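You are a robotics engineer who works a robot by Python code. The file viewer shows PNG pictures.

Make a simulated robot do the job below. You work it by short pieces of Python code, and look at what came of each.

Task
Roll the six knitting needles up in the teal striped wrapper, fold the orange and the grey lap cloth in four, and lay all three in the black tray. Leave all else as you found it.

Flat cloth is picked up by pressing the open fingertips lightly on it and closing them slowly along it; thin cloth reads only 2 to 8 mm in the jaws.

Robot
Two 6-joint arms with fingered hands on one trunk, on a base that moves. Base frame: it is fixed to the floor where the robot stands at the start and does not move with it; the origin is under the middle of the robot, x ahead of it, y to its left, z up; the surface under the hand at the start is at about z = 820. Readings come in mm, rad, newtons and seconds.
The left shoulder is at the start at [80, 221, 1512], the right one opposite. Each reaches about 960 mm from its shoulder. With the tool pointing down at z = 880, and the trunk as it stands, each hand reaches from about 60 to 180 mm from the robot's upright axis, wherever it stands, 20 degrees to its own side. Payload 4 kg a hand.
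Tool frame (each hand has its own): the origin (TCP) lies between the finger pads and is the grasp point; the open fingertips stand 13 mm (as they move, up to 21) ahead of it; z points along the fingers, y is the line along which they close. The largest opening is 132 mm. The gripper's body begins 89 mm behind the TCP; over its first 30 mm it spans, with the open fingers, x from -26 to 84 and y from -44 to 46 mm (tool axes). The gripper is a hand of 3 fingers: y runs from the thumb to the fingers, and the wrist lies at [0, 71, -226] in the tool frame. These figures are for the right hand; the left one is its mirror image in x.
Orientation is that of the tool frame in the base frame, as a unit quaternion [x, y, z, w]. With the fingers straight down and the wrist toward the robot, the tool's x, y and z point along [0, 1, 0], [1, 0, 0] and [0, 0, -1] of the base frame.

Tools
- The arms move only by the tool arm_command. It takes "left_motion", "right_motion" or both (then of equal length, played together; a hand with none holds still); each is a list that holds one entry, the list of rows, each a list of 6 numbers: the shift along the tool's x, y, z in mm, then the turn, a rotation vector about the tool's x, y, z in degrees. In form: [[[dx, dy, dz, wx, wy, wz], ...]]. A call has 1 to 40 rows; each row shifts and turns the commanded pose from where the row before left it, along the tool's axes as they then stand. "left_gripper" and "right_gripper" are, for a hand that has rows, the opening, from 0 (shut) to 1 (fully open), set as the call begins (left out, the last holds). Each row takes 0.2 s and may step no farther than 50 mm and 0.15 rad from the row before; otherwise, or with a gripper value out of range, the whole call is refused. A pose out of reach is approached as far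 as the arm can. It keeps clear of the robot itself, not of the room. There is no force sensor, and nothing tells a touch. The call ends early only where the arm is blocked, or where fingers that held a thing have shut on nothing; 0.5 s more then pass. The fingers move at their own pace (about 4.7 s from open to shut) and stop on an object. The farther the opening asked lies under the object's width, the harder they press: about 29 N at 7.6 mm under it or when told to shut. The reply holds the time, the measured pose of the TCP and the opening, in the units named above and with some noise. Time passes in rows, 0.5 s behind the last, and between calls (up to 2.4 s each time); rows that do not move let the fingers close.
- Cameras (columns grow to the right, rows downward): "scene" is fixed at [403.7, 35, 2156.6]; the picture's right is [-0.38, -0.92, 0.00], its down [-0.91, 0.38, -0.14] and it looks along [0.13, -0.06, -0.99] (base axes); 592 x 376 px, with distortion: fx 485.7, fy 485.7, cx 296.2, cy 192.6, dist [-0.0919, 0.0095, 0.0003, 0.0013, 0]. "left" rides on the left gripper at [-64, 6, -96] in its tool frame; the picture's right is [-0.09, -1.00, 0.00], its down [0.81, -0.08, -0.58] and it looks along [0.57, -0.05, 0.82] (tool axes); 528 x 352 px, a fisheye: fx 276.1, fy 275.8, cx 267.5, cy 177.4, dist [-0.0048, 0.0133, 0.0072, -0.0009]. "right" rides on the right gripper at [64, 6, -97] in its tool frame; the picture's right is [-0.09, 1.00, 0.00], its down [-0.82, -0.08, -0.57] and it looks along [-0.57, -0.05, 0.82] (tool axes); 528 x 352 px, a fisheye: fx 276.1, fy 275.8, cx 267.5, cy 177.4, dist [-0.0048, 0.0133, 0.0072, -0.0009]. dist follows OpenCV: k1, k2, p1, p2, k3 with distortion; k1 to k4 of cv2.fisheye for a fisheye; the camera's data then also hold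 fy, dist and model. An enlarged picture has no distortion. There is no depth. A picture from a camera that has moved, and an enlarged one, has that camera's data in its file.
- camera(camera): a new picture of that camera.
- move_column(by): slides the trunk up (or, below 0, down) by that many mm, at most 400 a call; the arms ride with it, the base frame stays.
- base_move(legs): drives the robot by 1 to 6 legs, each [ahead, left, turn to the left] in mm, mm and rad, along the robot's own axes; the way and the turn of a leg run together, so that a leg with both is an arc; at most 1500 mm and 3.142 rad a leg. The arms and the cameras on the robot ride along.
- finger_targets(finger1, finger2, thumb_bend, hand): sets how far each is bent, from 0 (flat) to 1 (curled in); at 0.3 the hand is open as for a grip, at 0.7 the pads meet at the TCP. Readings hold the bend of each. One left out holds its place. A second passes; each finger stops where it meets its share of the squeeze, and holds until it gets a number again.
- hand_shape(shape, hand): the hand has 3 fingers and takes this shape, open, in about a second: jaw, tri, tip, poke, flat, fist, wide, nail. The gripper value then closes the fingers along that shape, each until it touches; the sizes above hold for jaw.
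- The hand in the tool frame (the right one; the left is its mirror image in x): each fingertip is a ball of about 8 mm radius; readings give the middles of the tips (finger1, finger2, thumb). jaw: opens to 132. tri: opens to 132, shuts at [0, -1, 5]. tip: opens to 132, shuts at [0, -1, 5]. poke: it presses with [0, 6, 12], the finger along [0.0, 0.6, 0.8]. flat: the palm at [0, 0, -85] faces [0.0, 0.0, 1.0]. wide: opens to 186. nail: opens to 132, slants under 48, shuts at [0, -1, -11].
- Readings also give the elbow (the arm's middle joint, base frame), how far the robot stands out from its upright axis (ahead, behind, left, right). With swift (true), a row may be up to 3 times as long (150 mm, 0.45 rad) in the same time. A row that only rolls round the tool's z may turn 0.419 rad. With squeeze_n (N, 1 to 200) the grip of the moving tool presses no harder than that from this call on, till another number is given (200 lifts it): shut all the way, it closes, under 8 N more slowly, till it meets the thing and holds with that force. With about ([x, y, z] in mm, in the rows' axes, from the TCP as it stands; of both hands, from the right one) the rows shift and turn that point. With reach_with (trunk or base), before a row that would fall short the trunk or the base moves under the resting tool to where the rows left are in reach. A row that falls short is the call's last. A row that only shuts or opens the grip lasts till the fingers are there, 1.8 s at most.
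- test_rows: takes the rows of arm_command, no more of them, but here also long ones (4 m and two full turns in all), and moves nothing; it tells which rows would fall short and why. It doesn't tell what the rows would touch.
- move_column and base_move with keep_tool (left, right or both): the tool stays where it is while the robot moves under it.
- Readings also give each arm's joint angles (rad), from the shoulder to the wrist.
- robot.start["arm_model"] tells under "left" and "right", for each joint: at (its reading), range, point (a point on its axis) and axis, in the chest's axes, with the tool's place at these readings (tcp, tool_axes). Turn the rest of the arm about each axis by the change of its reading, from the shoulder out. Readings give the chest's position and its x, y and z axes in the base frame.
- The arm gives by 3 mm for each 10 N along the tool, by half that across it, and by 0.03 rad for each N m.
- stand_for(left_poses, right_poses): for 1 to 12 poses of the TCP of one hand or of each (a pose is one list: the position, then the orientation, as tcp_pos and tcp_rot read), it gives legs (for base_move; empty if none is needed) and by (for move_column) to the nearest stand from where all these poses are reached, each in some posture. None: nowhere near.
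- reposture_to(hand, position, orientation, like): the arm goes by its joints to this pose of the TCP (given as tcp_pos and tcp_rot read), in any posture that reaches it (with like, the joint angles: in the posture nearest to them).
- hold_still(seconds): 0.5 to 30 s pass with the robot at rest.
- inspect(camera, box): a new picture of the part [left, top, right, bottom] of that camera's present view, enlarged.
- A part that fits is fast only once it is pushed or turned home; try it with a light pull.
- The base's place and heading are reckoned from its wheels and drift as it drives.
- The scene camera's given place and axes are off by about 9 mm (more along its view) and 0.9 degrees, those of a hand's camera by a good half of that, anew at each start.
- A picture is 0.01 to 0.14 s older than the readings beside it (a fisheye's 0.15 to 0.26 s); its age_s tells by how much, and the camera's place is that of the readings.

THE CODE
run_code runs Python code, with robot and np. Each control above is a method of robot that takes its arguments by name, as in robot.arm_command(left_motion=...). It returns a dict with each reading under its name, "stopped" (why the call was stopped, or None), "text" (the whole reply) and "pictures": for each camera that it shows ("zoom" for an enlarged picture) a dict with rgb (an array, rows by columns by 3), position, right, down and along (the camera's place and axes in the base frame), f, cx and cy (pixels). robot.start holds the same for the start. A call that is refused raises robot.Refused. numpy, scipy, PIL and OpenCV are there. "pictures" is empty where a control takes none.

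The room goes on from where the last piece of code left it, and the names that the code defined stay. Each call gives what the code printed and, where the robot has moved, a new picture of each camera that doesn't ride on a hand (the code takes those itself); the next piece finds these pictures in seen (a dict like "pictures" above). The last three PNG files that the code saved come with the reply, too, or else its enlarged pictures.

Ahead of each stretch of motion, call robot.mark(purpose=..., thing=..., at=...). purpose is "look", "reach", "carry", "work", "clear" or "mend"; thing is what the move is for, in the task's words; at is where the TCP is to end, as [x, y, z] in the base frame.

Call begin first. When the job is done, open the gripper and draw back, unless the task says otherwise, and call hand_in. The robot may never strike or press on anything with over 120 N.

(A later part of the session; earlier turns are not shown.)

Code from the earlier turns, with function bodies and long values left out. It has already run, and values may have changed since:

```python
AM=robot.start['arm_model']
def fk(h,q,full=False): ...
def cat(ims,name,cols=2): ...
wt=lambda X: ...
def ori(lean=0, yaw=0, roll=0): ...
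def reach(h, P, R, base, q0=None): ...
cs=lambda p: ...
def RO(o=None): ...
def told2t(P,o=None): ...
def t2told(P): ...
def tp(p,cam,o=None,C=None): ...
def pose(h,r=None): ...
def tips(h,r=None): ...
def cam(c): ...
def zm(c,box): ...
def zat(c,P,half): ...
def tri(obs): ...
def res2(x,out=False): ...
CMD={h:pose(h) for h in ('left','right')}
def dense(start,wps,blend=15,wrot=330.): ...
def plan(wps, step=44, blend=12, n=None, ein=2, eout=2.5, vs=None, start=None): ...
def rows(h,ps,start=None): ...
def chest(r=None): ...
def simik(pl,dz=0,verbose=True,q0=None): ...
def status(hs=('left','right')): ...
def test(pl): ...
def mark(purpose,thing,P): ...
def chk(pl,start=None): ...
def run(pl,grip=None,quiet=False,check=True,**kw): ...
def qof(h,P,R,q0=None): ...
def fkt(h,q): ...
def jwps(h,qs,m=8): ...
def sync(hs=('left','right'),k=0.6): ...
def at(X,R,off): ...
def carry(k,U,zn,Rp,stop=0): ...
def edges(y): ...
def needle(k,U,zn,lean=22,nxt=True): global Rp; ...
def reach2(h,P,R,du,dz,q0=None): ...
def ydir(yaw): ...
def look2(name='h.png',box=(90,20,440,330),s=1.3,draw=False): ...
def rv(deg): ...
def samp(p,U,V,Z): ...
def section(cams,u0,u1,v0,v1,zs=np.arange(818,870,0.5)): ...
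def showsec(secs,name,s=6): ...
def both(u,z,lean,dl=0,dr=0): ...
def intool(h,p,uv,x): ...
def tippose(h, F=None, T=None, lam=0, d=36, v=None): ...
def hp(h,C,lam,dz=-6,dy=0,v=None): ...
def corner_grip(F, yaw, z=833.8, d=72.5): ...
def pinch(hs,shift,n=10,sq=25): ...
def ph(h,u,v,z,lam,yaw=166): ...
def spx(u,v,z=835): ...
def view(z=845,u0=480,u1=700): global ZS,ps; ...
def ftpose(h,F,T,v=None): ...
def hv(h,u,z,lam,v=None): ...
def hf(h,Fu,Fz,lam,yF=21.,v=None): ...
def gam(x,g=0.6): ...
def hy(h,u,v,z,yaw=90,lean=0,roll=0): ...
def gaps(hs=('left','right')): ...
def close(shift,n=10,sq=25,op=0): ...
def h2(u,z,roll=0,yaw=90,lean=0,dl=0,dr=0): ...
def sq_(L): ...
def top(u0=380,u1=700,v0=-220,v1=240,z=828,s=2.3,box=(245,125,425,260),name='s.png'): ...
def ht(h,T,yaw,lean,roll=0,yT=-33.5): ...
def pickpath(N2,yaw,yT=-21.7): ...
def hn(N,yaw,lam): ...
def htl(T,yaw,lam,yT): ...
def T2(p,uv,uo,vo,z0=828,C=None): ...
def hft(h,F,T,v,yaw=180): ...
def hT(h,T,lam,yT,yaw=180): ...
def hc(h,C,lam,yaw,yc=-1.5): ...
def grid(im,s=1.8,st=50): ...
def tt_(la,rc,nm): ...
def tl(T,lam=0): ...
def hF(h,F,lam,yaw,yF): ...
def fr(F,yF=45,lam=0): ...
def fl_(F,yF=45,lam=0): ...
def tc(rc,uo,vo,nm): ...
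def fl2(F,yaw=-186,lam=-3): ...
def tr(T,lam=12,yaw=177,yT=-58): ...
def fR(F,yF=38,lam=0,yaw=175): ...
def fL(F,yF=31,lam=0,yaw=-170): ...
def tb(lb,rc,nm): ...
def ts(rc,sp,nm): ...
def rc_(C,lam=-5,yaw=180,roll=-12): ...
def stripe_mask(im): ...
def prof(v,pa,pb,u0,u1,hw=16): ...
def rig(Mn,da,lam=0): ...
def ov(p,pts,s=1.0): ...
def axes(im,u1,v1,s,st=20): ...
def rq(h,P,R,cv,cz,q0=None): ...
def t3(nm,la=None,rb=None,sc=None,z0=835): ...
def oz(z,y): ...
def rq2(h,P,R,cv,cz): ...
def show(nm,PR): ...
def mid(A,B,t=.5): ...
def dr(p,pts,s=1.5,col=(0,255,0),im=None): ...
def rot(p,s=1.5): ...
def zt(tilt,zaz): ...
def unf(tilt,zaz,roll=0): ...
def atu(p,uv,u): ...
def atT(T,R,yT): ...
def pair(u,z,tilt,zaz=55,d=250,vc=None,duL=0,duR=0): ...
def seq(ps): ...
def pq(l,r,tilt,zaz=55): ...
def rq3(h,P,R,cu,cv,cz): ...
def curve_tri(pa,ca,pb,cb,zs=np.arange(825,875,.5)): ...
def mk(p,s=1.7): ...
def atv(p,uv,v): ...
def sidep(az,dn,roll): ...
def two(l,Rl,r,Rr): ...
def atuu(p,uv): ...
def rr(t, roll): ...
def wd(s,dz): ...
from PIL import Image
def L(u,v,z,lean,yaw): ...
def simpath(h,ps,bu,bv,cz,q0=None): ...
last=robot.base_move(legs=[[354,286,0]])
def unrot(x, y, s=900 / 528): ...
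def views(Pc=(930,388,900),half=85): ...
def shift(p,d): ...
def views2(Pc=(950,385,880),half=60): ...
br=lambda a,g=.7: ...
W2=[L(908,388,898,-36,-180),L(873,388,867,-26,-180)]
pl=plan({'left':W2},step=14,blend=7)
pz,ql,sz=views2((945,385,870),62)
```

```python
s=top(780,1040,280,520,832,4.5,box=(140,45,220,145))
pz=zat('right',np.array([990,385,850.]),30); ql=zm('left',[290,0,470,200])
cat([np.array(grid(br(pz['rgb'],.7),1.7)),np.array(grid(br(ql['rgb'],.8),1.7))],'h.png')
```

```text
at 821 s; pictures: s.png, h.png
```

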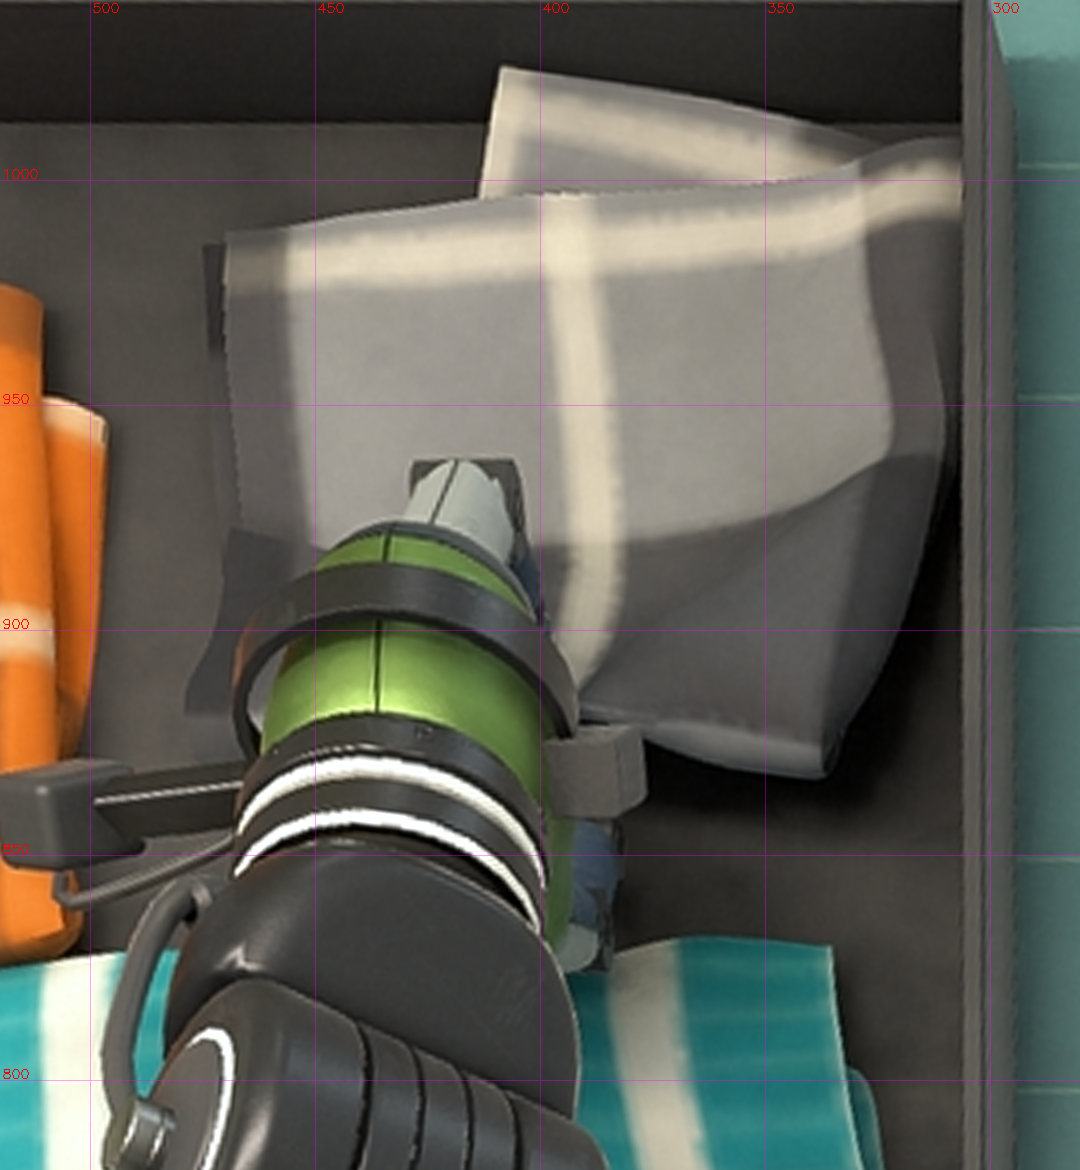

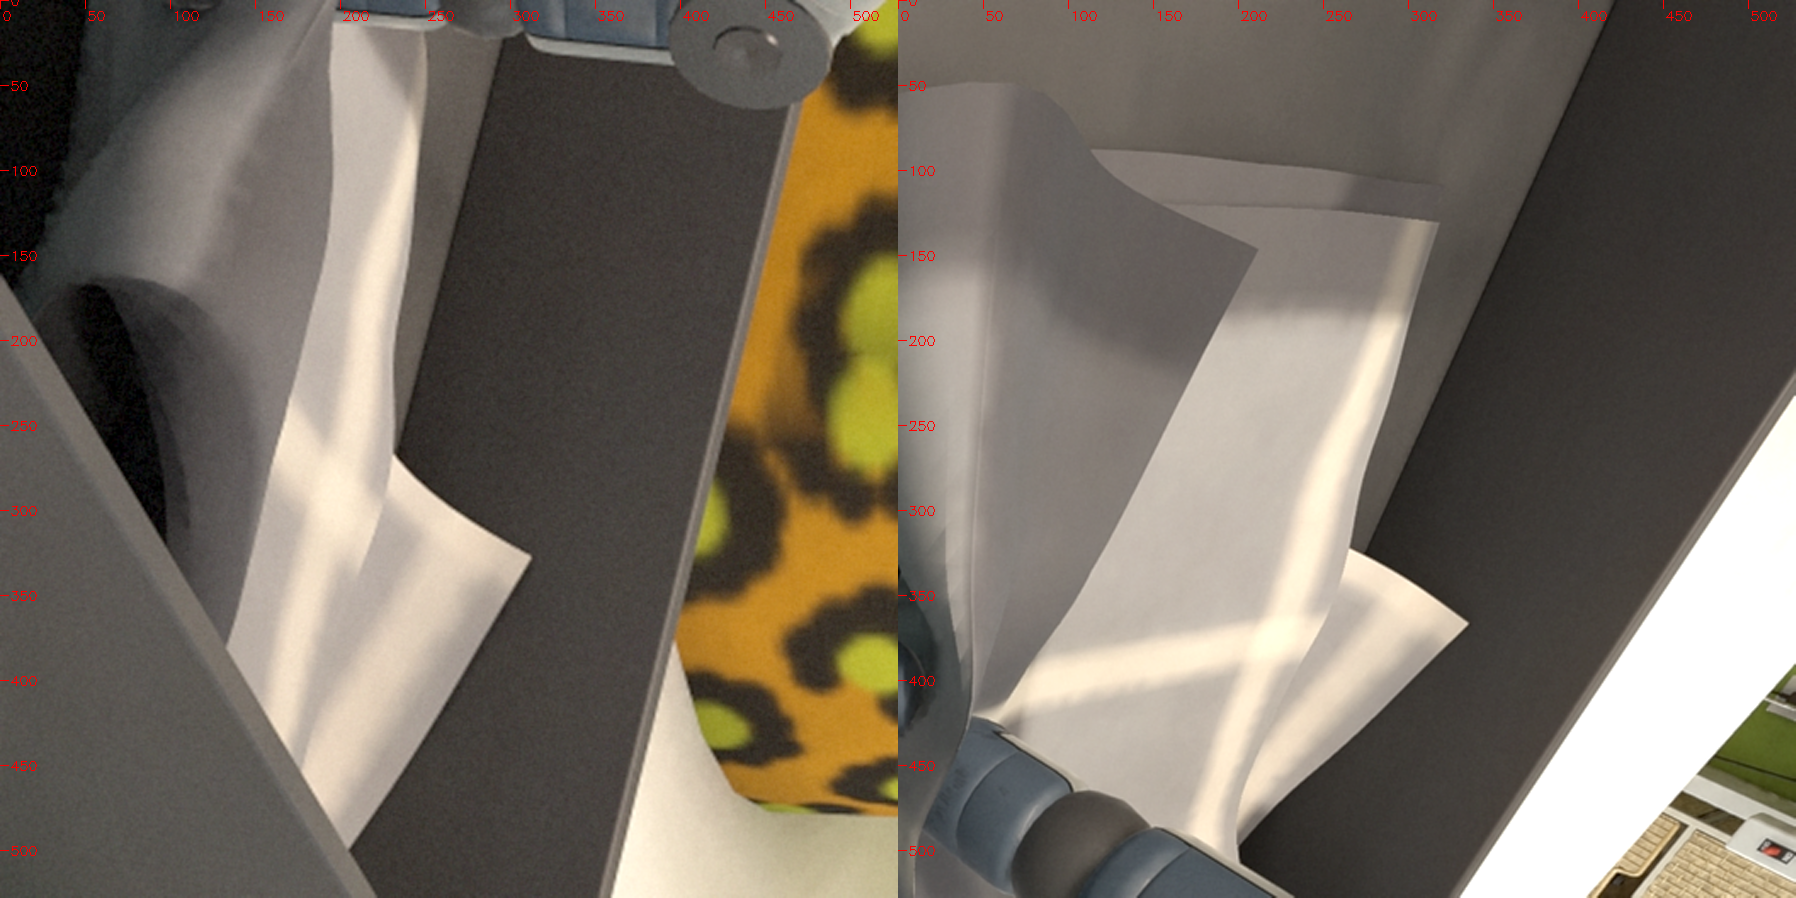

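```python
Wa=[L(866,391,884,-44,-180),L(858,394,896,-58,-180)]
pa=plan({'left':Wa},step=12,blend=4); print(len(pa['left'])); o=simik(pa)
mark('carry','grey lap cloth',Wa[-1][0])
run(pa)
s=top(780,1040,280,520,832,4.5,box=(140,45,220,145))
pz=zat('right',np.array([900,385,860.]),70); ql=cam('left')
cat([np.array(Image.fromarray(br(ql['rgb'],.8)).resize((900,600),Image.LANCZOS)),np.array(Image.fromarray(np.rot90(br(pz['rgb']),1)).resize((900,900),Image.LANCZOS))],'h.png')
```

```text
18
left n 18 max err 0.2 at 0 qmin [-0.28  0.19  0.    1.11 -2.49 -0.5  -2.44] qmax [-0.25  0.37  0.    1.18 -0.63 -0.28 -0.63] dq 0.17
left P [856.7 392.2 897.3] err [-1.3 -1.8  1.3] rerr [0.1 0.1 0.2] w 4.5 tips [[-12.3, 5.1, 5.5], [12.3, 6.8, 4.7], [-0.1, -9.9, 1.8]] q [-0.295, 0.178, 0.0, 1.147, -2.45, -0.494, -0.675]
t 825.3 stopped None chest z 1440.6
at 825 s; pictures: scene, s.png, h.png
```

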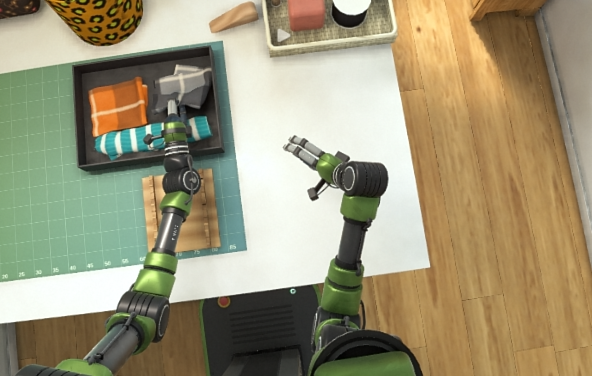

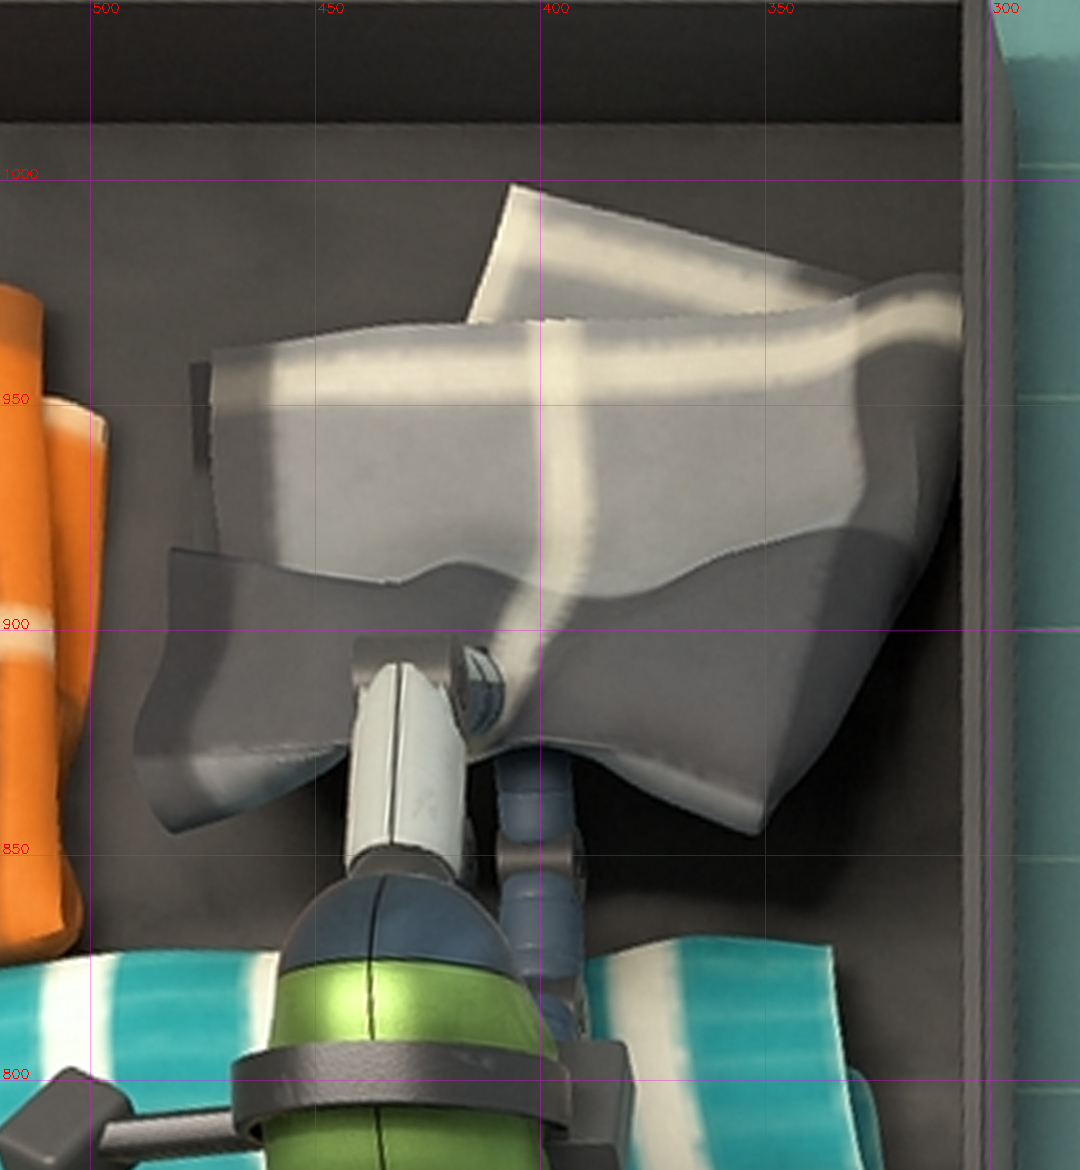

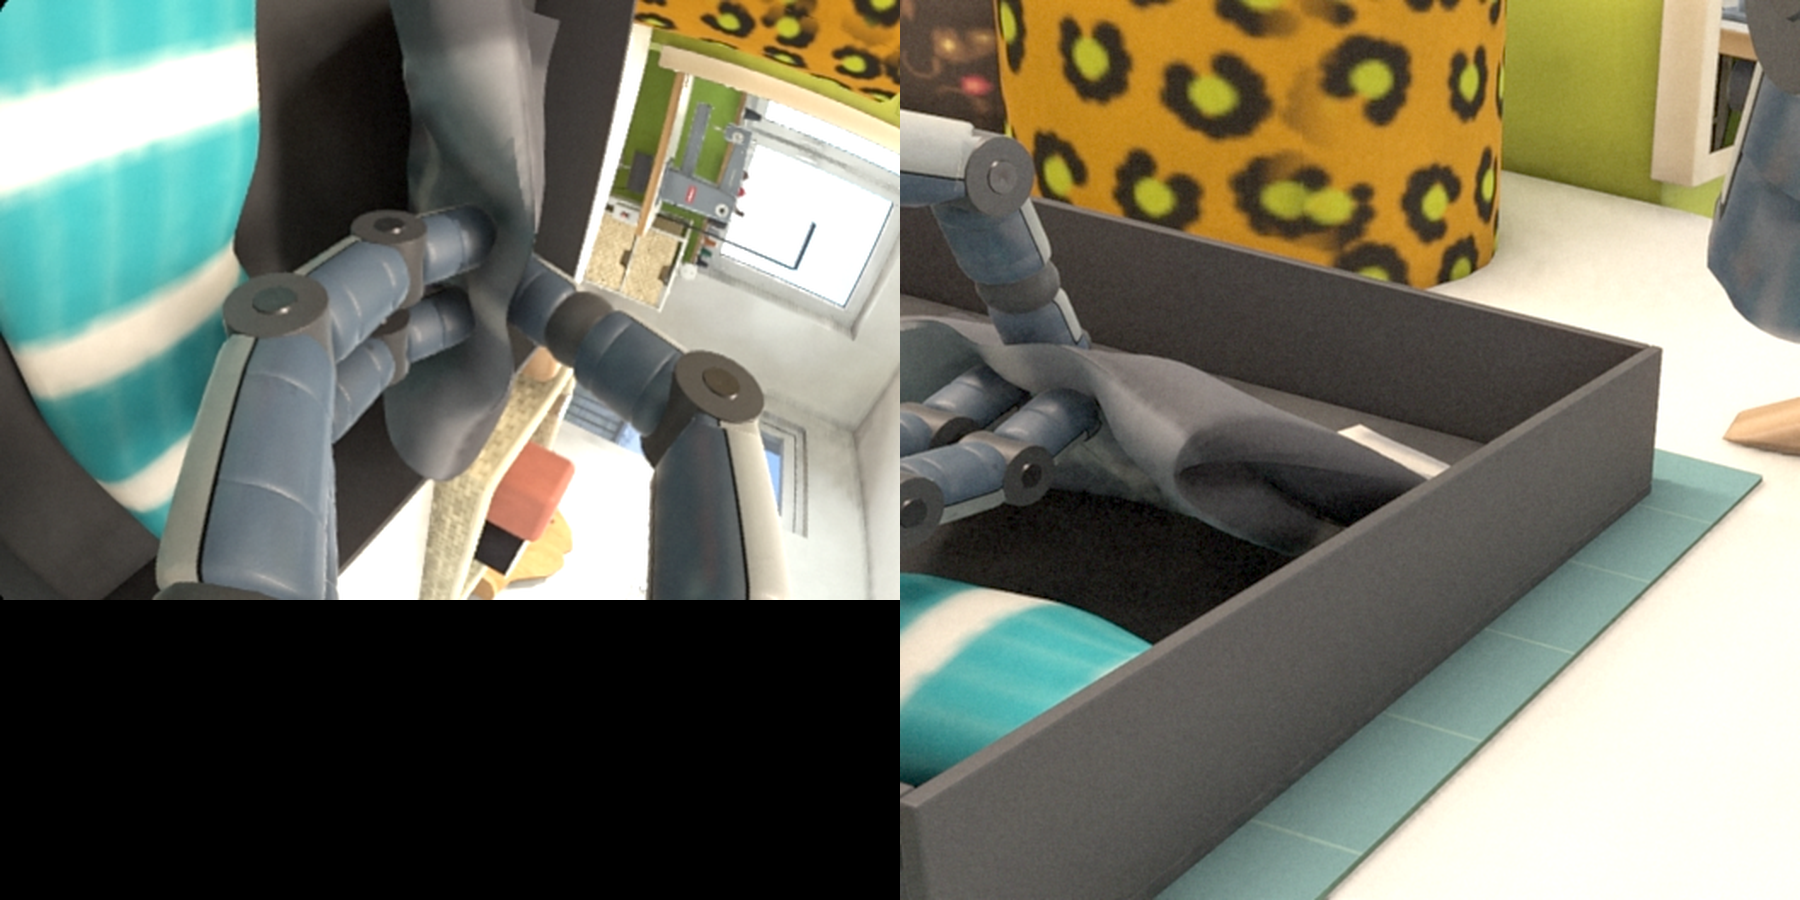

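```python
R0=CMD['left'][1]
pts=[(858,394,899),(857,394,903),(854,394,906),(846,394,908),(834,394,909),(820,394,910),(808,394,912),(800,394,915),(797,394,917)]
mark('clear','grey lap cloth',np.array(pts[-1],float))
run({'left':[(np.array(p,float),R0) for p in pts]},{'left':24})
s=top(780,1040,280,520,832,4.5,box=(140,45,220,145))
pz=zat('right',np.array([900,385,860.]),70); ql=cam('left')
cat([np.array(Image.fromarray(br(ql['rgb'],.8)).resize((900,600),Image.LANCZOS)),np.array(Image.fromarray(np.rot90(br(pz['rgb']),1)).resize((900,900),Image.LANCZOS))],'h.png')
```

```text
left P [796.3 392.3 918.7] err [-0.7 -1.7  1.7] rerr [0.2 0.1 0.2] w 24.9 tips [[-12.0, 20.1, 4.3], [12.1, 20.2, 4.1], [-0.1, -20.1, 3.8]] q [-0.344, -0.005, 0.0, 1.433, -2.229, -0.457, -0.915]
t 827.6 stopped None chest z 1440.6
at 828 s; pictures: scene, s.png, h.png
```

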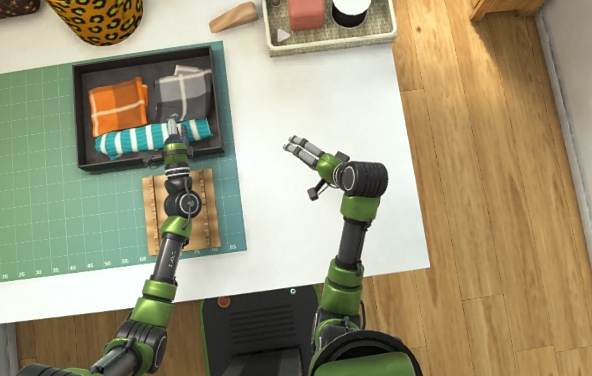

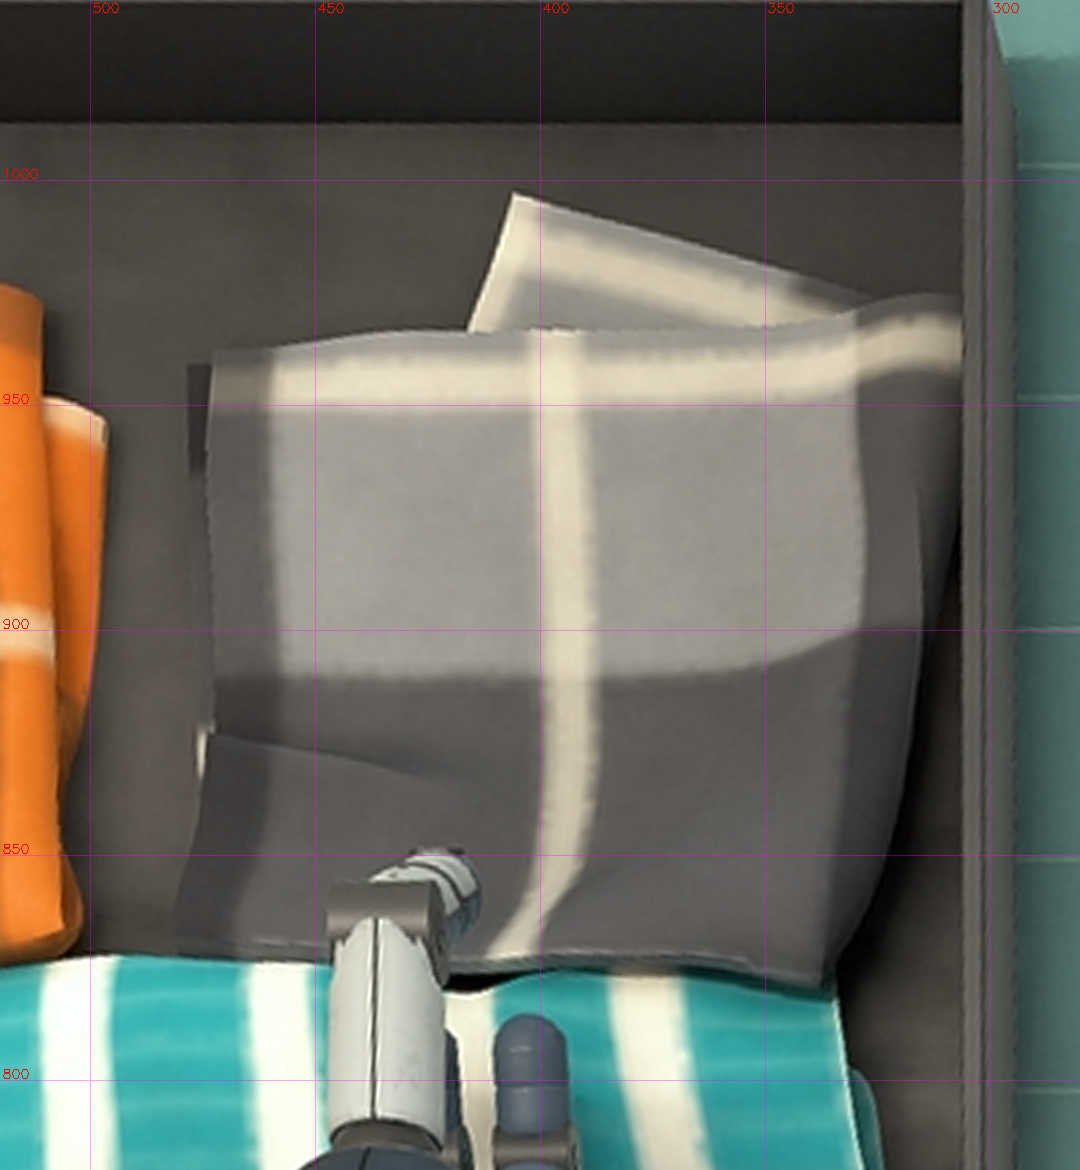

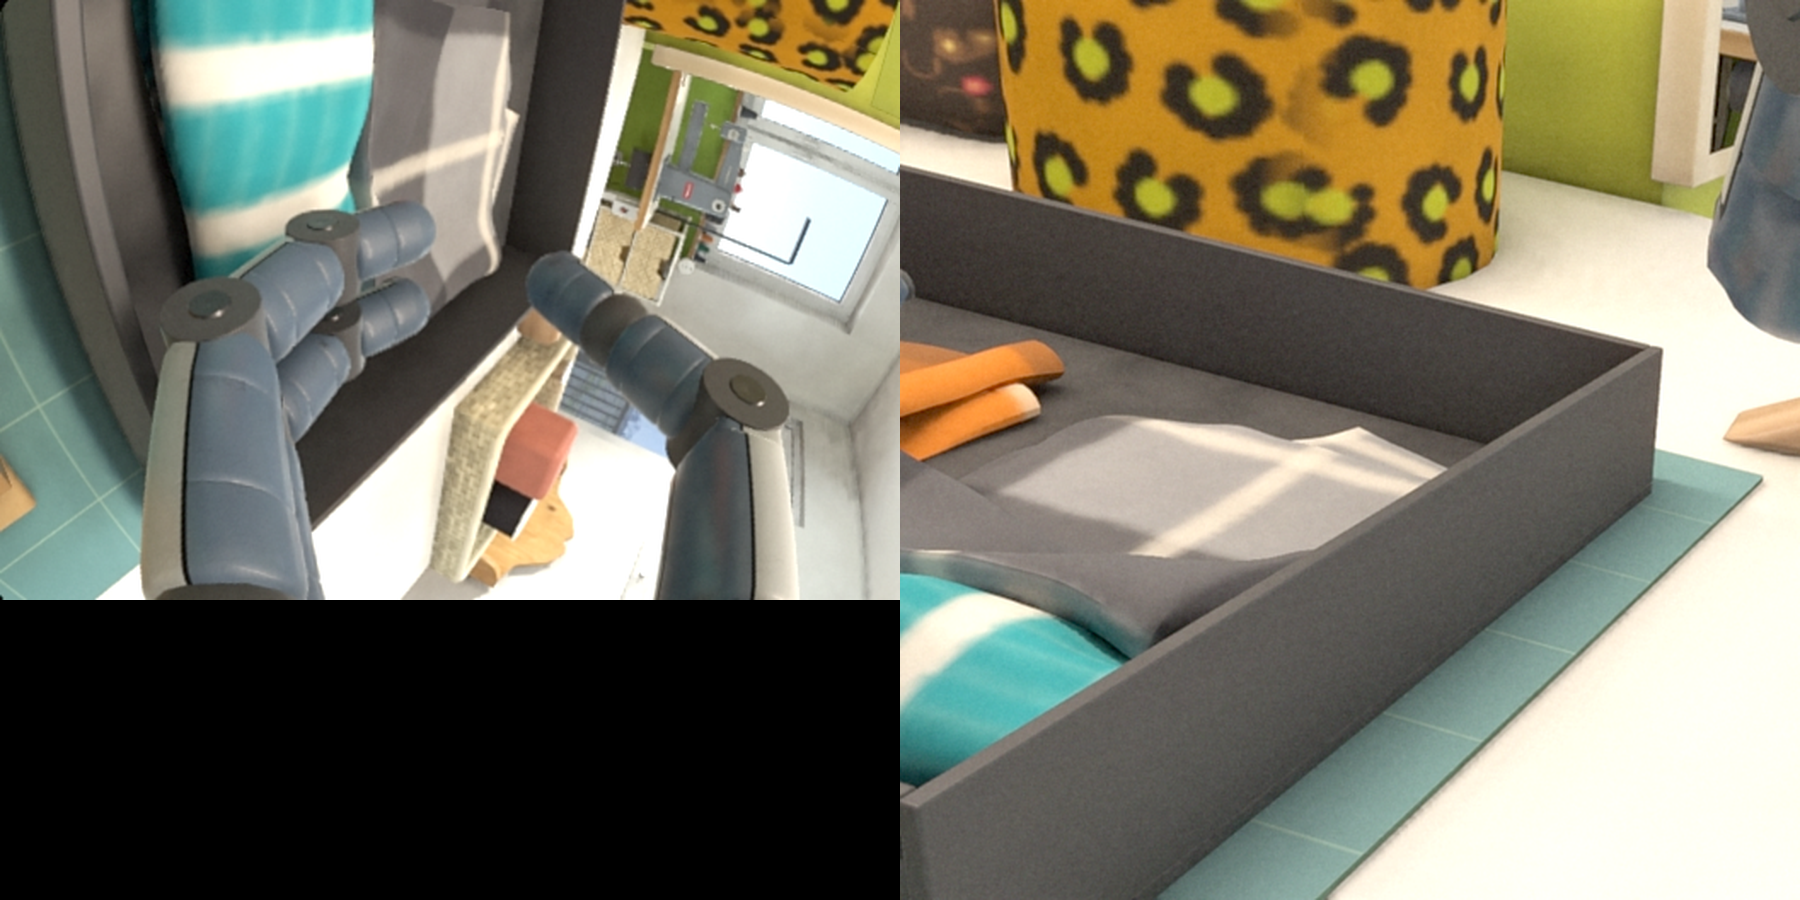

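```python
sz=zm('scene',[145,66,200,124]); 
Image.fromarray(np.array(grid(br(sz['rgb'],.6),2.8))).save('s.png')
ql=zm('left',[190,0,330,140]); pz=zat('right',np.array([900,455,840.]),28)
cat([np.array(grid(br(ql['rgb'],.7),1.7)),np.rot90(np.array(grid(br(pz['rgb'],.6),1.7)),1)],'h.png')
```

```text
at 828 s; pictures: s.png, h.png
```

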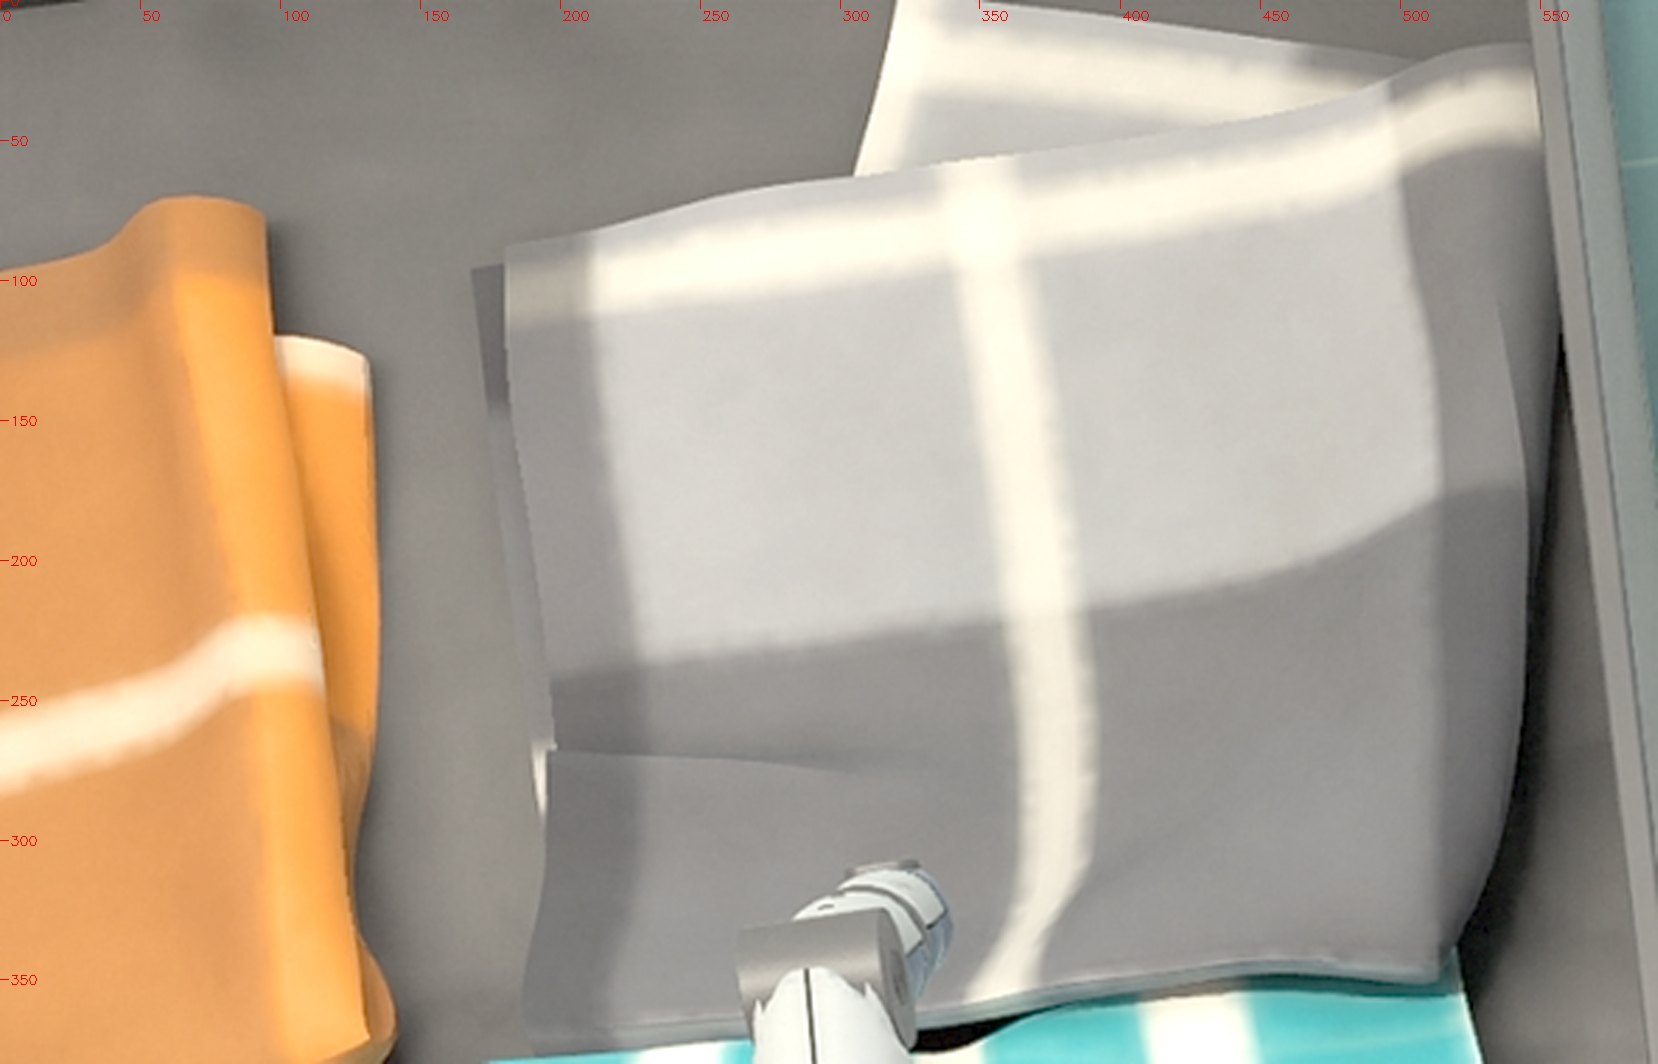

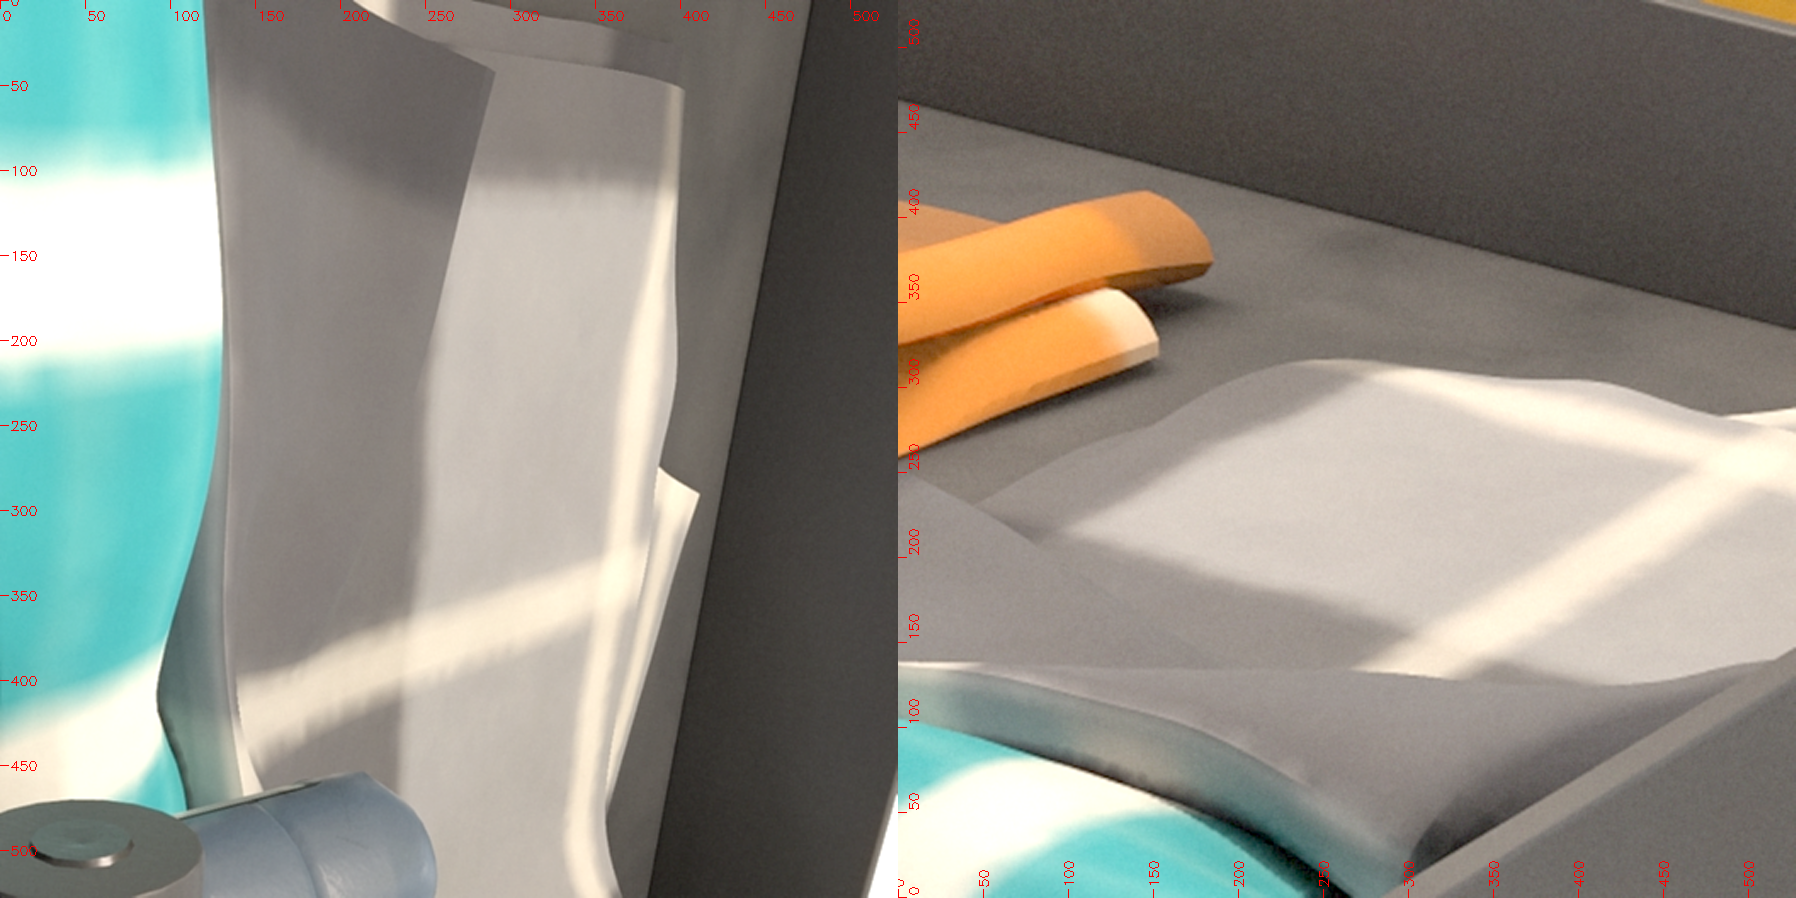

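```python
from scipy.spatial.transform import Rotation as Ro
OFF=np.array([2,-10,0.])   # true -> robot frame at this stand
def span(T,F,lean,w=None):
    """left hand: thumb tip centre at T, finger2 tip centre at F; lean about the line T-F (wrist toward the robot)"""
    T=np.array(T,float);F=np.array(F,float); D=np.linalg.norm(F-T)
    g=np.sqrt(D**2-12**2-.3**2); w=g-17.3
    t=np.array([0,-g/2,4.5]); f=np.array([12,g/2,4.8])
    a=(f-t)/D; zt_=np.array([0,0,1.]); b=zt_-a*(a@zt_); b/=np.linalg.norm(b); At=np.c_[a,b,np.cross(a,b)]
    a2=(F-T)/D; dn=np.array([0,0,-1.]); b2=dn-a2*(a2@dn); b2/=np.linalg.norm(b2); c2=np.cross(a2,b2)
    if c2[0]<0: s=-1
    else: s=1
    b3=np.cos(np.radians(lean))*b2+np.sin(np.radians(lean))*s*c2
    R=np.c_[a2,b3,np.cross(a2,b3)]@At.T
    return (T-R@t,R),w
FL=828.0
S=[((990,402),(952,466)),((986,420),(957,466)),((984,436),(963,466)),((985,448),(966,468))]
for lean in (25,35,45):
  for cz in (1440,1400,1360,1320):
    out=[]
    for T,F in S:
        (P,R),w=span(np.r_[T,FL+9.2]+OFF,np.r_[F,FL+11]+OFF,lean)
        o=simpath('left',[(P,R)],145.4,303.2,cz,q0=np.array([-.2,.6,0,1,-1.5,-.6,-2.0])); out.append((round(o[0][0],1),o[0][1].round(2).tolist()))
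    print(lean,cz,out[0],out[-1])
print(P,R.round(2),w)
```

```text
25 1440 (np.float64(388.1), [-0.08, 1.04, 0.0, 0.34, 0.58, -0.62, -3.0]) (np.float64(348.7), [-0.13, 0.94, 0.0, 0.46, 0.24, -0.88, -3.0])
25 1400 (np.float64(385.9), [-0.06, 1.12, 0.0, 0.32, 0.6, -0.77, -3.0]) (np.float64(329.5), [-0.13, 1.18, 0.0, 0.03, 0.33, -0.7, -3.0])
25 1360 (np.float64(348.9), [-0.1, 1.19, 0.0, 0.18, 0.55, -0.72, -3.0]) (np.float64(336.7), [-0.11, 1.21, 0.0, 0.14, 0.38, -0.83, -3.0])
25 1320 (np.float64(376.1), [-0.09, 1.25, 0.0, 0.2, 0.59, -0.8, -3.0]) (np.float64(359.1), [-0.1, 1.07, 0.0, 0.57, 0.36, -1.08, -3.0])
35 1440 (np.float64(337.1), [-0.15, 1.03, 0.0, 0.24, 0.37, -0.5, -3.0]) (np.float64(334.7), [-0.19, 0.91, 0.0, 0.47, 0.13, -0.76, -3.0])
35 1400 (np.float64(526.8), [-0.04, 1.15, 0.0, 0.43, 0.66, -0.73, -3.0]) (np.float64(360.8), [-0.15, 0.98, 0.0, 0.5, 0.22, -0.85, -3.0])
35 1360 (np.float64(364.6), [-0.16, 0.99, 0.0, 0.5, 0.31, -0.73, -3.0]) (np.float64(388.0), [-0.13, 1.08, 0.0, 0.53, 0.3, -0.92, -3.0])
35 1320 (np.float64(337.9), [-0.17, 1.13, 0.0, 0.31, 0.36, -0.7, -3.0]) (np.float64(354.0), [-0.17, 1.13, 0.0, 0.43, 0.22, -0.9, -3.0])
45 1440 (np.float64(329.5), [-0.2, 0.95, 0.0, 0.25, 0.29, -0.27, -3.0]) (np.float64(433.5), [-0.17, 1.05, 0.0, 0.43, 0.25, -0.6, -3.0])
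45 1400 (np.float64(330.0), [-0.21, 0.93, 0.0, 0.43, 0.23, -0.46, -3.0]) (np.float64(368.7), [-0.19, 1.09, 0.0, 0.32, 0.22, -0.67, -3.0])
45 1360 (np.float64(334.6), [-0.22, 0.94, 0.0, 0.5, 0.22, -0.57, -3.0]) (np.float64(400.5), [-0.17, 1.03, 0.0, 0.6, 0.23, -0.87, -3.0])
45 1320 (np.float64(322.1), [-0.22, 0.88, 0.0, 0.73, 0.17, -0.74, -3.0]) (np.float64(308.3), [-0.24, 1.15, 0.0, 0.22, -0.03, -0.71, -3.0])
[980.04 446.13 845.  ] [[-0.79 -0.39  0.47]
 [-0.1   0.84  0.53]
 [-0.6   0.37 -0.7 ]] 7.602811086301074
at 828 s; pictures: none, as the robot has not moved
```

```python
def allik(h,P,R,bu,bv,cz):
    sols=[]
    for q5 in (-2,0,2):
        for q6 in (-.7,.7):
            for q7 in (-2,0,2):
                e,q=simpath(h,[(P,R)],bu,bv,cz,q0=np.array([-.2,.6,0,1,q5,q6,q7]))[0]
                if e<1.5 and not any(np.abs(q-s).max()<.15 for s in sols): sols.append(q)
    return sols
print(np.array(AM['left']['range']).round(2).tolist())
for lean in (30,40):
  for cz in (1440,1400,1360,1320):
    for k in (0,-1):
        T,F=S[k]
        (P,R),w=span(np.r_[T,FL+9.2]+OFF,np.r_[F,FL+11]+OFF,lean)
        print(lean,cz,k,[s.round(2).tolist() for s in allik('left',P,R,145.4,303.2,cz)])
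```

```text
[[-1.87, 1.87], [-1.15, 2.16], [0.0, 0.0], [0.03, 2.57], [-2.86, 2.86], [-2.01, 2.01], [-3.0, 3.0]]
30 1440 0 []
30 1440 -1 []
30 1400 0 []
30 1400 -1 []
30 1360 0 [[-0.14, 0.86, 0.0, 0.53, 0.44, -0.74, 1.68], [-0.14, 0.86, 0.0, 0.53, -2.7, 0.74, -1.46]]
30 1360 -1 []
30 1320 0 [[-0.14, 0.81, 0.0, 0.75, -2.76, 0.89, -1.37], [-0.14, 0.81, 0.0, 0.75, 0.38, -0.89, 1.77]]
30 1320 -1 [[-0.14, 1.06, 0.0, 0.3, -2.86, 0.84, -1.41], [-0.14, 1.06, 0.0, 0.3, 0.28, -0.84, 1.73]]
40 1440 0 []
40 1440 -1 []
40 1400 0 [[-0.17, 0.83, 0.0, 0.41, 0.44, -0.46, 1.55], [-0.17, 0.83, 0.0, 0.41, -2.7, 0.46, -1.59]]
40 1400 -1 []
40 1360 0 [[-0.17, 0.73, 0.0, 0.72, 0.31, -0.66, 1.7], [-0.17, 0.73, 0.0, 0.72, -2.83, 0.66, -1.44]]
40 1360 -1 []
40 1320 0 [[-0.17, 0.7, 0.0, 0.9, 0.27, -0.79, 1.76]]
40 1320 -1 [[-0.18, 0.87, 0.0, 0.62, 0.09, -0.86, 1.81]]
at 828 s; pictures: none, as the robot has not moved
```

```python
CZ=1320; LEAN=38
def jpath(h,q0,q1,P0,P1,n,lift,c,Rc,via=None):
    out=[]
    for k in range(1,n+1):
        t=k/n; s=t*t*(3-2*t); s=.6*s+.4*t
        q=q0+(q1-q0)*s; _,R=fk(h,q)
        P=P0+(P1-P0)*s+np.array([0,0,lift*np.sin(np.pi*s)**.8 if s<1 else 0])
        out.append((P,Rc@R))
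    return out
HP=np.array([[0,-40,13],[12,40,13],[-12,40,13],[0,-72,-50],[26,72,-50],[-26,72,-50],[-88,6,-96],[-64,25,-85],[-64,-15,-85],[45,0,-110],[0,-50,-120],[0,125,-226],[55,71,-226],[-55,71,-226],[0,15,-226]],float)
def low(ps):
    for P,R in ps:
        X=P+HP@R.T; i=X[:,2].argmin(); print(np.round(P),'low',i,np.round(X[i]))
c,Rc=chest(); c=np.array([c[0],c[1],CZ])
qs=np.array(last['left_joint angles'])
for cz in np.linspace(1440,CZ,7):
    qs=simpath('left',[CMD['left']],c[0],c[1],cz,q0=qs)[0][1]
print('start',qs.round(2))
T,F=S[0]
(Pc,Rcn),w0=span(np.r_[T,FL+9.2]+OFF,np.r_[F,FL+11]+OFF,LEAN); print(Pc,w0)
Ppre=Pc+np.array([-14,-6,40])
e,qe=simpath('left',[(Ppre,Rcn)],c[0],c[1],CZ,q0=np.array([-.17,.7,0,.9,.27,-.79,1.76]))[0]; print(e,qe.round(2))
ps=jpath('left',qs,qe,CMD['left'][0],Ppre,24,55,c,Rc); ps[-1]=(Ppre,Rcn)
o=simpath('left',ps,c[0],c[1],CZ,q0=qs); Q=np.array([x[1] for x in o]); print(max(x[0] for x in o),Q.min(0).round(2),Q.max(0).round(2),np.abs(np.diff(Q,axis=0)).max(0).round(2))
rw=np.array(rows('left',ps)); print(np.linalg.norm(rw[:,:3],axis=1).max(),np.radians(np.linalg.norm(rw[:,3:],axis=1)).round(2))
low(ps)
```

```text
start [-0.33 -0.02  0.    1.79 -1.42 -0.34 -1.78]
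[975.15 423.92 845.38] 56.17890853843707
0.06235337600650617 [-0.17  0.68  0.    1.05  0.25 -0.95  1.82]
0.033619170975578636 [-0.31 -0.01  0.    1.05 -1.3  -0.96 -1.79] [-0.12  0.68  0.    1.83  0.25 -0.34  1.82] [0.03 0.05 0.   0.06 0.13 0.06 0.26]
10.32831607113508 [0.1  0.13 0.16 0.18 0.21 0.22 0.24 0.25 0.26 0.27 0.28 0.28 0.28 0.27 0.27 0.26 0.25 0.23 0.22 0.2  0.17 0.15 0.12 0.1 ]
[800. 394. 922.] low 2 [790. 402. 881.]
[804. 395. 927.] low 2 [793. 397. 885.]
[809. 396. 932.] low 2 [797. 391. 890.]
[815. 397. 937.] low 2 [802. 385. 897.]
[822. 398. 942.] low 2 [808. 378. 905.]
[829. 399. 946.] low 6 [742. 487. 905.]
[836. 400. 950.] low 6 [746. 474. 892.]
[844. 401. 953.] low 6 [750. 455. 881.]
[853. 402. 956.] low 6 [755. 432. 875.]
[861. 403. 957.] low 6 [761. 407. 874.]
[870. 405. 957.] low 6 [768. 380. 880.]
[879. 406. 956.] low 3 [857. 453. 886.]
[888. 407. 954.] low 3 [860. 433. 875.]
[897. 409. 950.] low 3 [864. 411. 869.]
[905. 410. 946.] low 3 [869. 389. 868.]
[914. 411. 940.] low 3 [877. 370. 872.]
[922. 412. 934.] low 3 [886. 354. 878.]
[929. 413. 927.] low 3 [897. 342. 887.]
[936. 414. 919.] low 0 [955. 389. 892.]
[943. 415. 912.] low 0 [962. 387. 888.]
[949. 416. 905.] low 0 [969. 386. 884.]
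[954. 417. 898.] low 0 [975. 386. 879.]
[958. 417. 892.] low 0 [980. 386. 875.]
[961. 418. 885.] low 0 [984. 386. 870.]
at 828 s; pictures: none, as the robot has not moved
```

```python
mark('mend','grey lap cloth',Pc)
last=robot.move_column(by=-120,keep_tool='left'); print(last['stopped'])
for h in ('left','right'): CMD[h]=pose(h)
status()
c,Rc=chest(); qs=np.array(last['left_joint angles'])
e,qe=simpath('left',[(Ppre,Rcn)],c[0],c[1],c[2],q0=np.array([-.17,.7,0,.9,.27,-.79,1.76]))[0]; print(e,qe.round(2))
def jpath(h,q0,q1,P0,P1,n,lift,c,Rc,R0,R1):
    out=[]; E0=Ro.from_matrix(R0@(Rc@fk(h,q0)[1]).T).as_rotvec(); E1=Ro.from_matrix(R1@(Rc@fk(h,q1)[1]).T).as_rotvec()
    for k in range(1,n+1):
        t=k/n; s=t*t*(3-2*t); s=.6*s+.4*t
        q=q0+(q1-q0)*s; _,R=fk(h,q)
        P=P0+(P1-P0)*s+np.array([0,0,lift*max(np.sin(np.pi*s),0)**.75])
        out.append((P,Ro.from_rotvec(E0*(1-s)+E1*s).as_matrix()@Rc@R))
    return out
ps=jpath('left',qs,qe,CMD['left'][0],Ppre,24,90,c,Rc,CMD['left'][1],Rcn)
simik({'left':ps}); print(min((P+HP@R.T)[:,2].min() for P,R in ps[3:18]))
print(chk({'left':ps}))
```

```text
None
left P [795.7 392.2 918.9] err [0. 0. 0.] rerr [0. 0. 0.] w 24.9 tips [[-12.0, 20.1, 4.3], [12.1, 20.2, 4.1], [-0.1, -20.1, 3.8]] q [-0.346, -0.03, 0.0, 1.812, -1.408, -0.363, -1.798]
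right P [654.3 101.1 900.1] err [0. 0. 0.] rerr [0. 0. 0.] w 24.9 tips [[11.9, 19.8, 5.3], [-12.1, 19.9, 4.8], [-0.1, -22.0, 4.0]] q [0.311, -0.086, 0.0, 2.1, 0.419, -1.782, -0.988]
t 830.1 stopped None chest z 1321.2
0.05652246133312853 [-0.17  0.68  0.    1.04  0.25 -0.95  1.82]
left n 24 max err 0.0 at 14 qmin [-0.32 -0.01  0.    1.04 -1.26 -0.99 -1.86] qmax [-0.12  0.68  0.    1.87  0.25 -0.36  1.82] dq 0.27
901.1477369519172
True
at 830 s; pictures: scene
```

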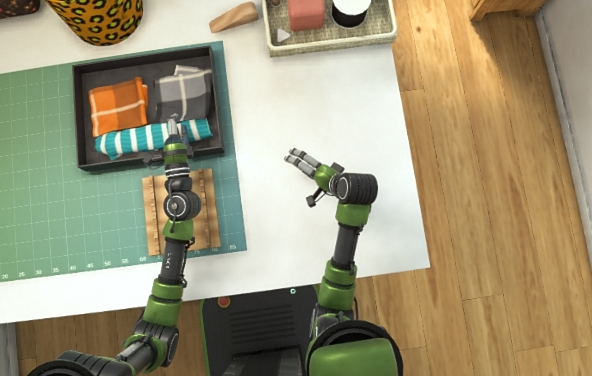

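```python
run({'left':ps},{'left':w0},swift=True)
print(tips('left'))
ql=zm('left',[140,30,420,310])
im=Image.fromarray(np.array(grid(br(ql['rgb'],.8),2))); im.save('h.png')
s=top(780,1040,280,520,832,4.5,box=(140,45,220,145))
```

```text
left P [961.5 417.4 885.6] err [ 0.3 -0.5  0.2] rerr [ 0.1 -0.3 -0.1] w 56.1 tips [[-12.2, 36.0, 4.7], [11.9, 35.7, 6.0], [-0.3, -36.7, 3.9]] q [-0.178, 0.663, 0.0, 1.087, 0.246, -0.963, 1.829]
t 835.4 stopped None chest z 1321.2
[[958.98 454.7  893.83]
 [941.55 448.99 878.15]
 [978.21 385.34 878.12]]
at 835 s; pictures: scene, h.png, s.png
```

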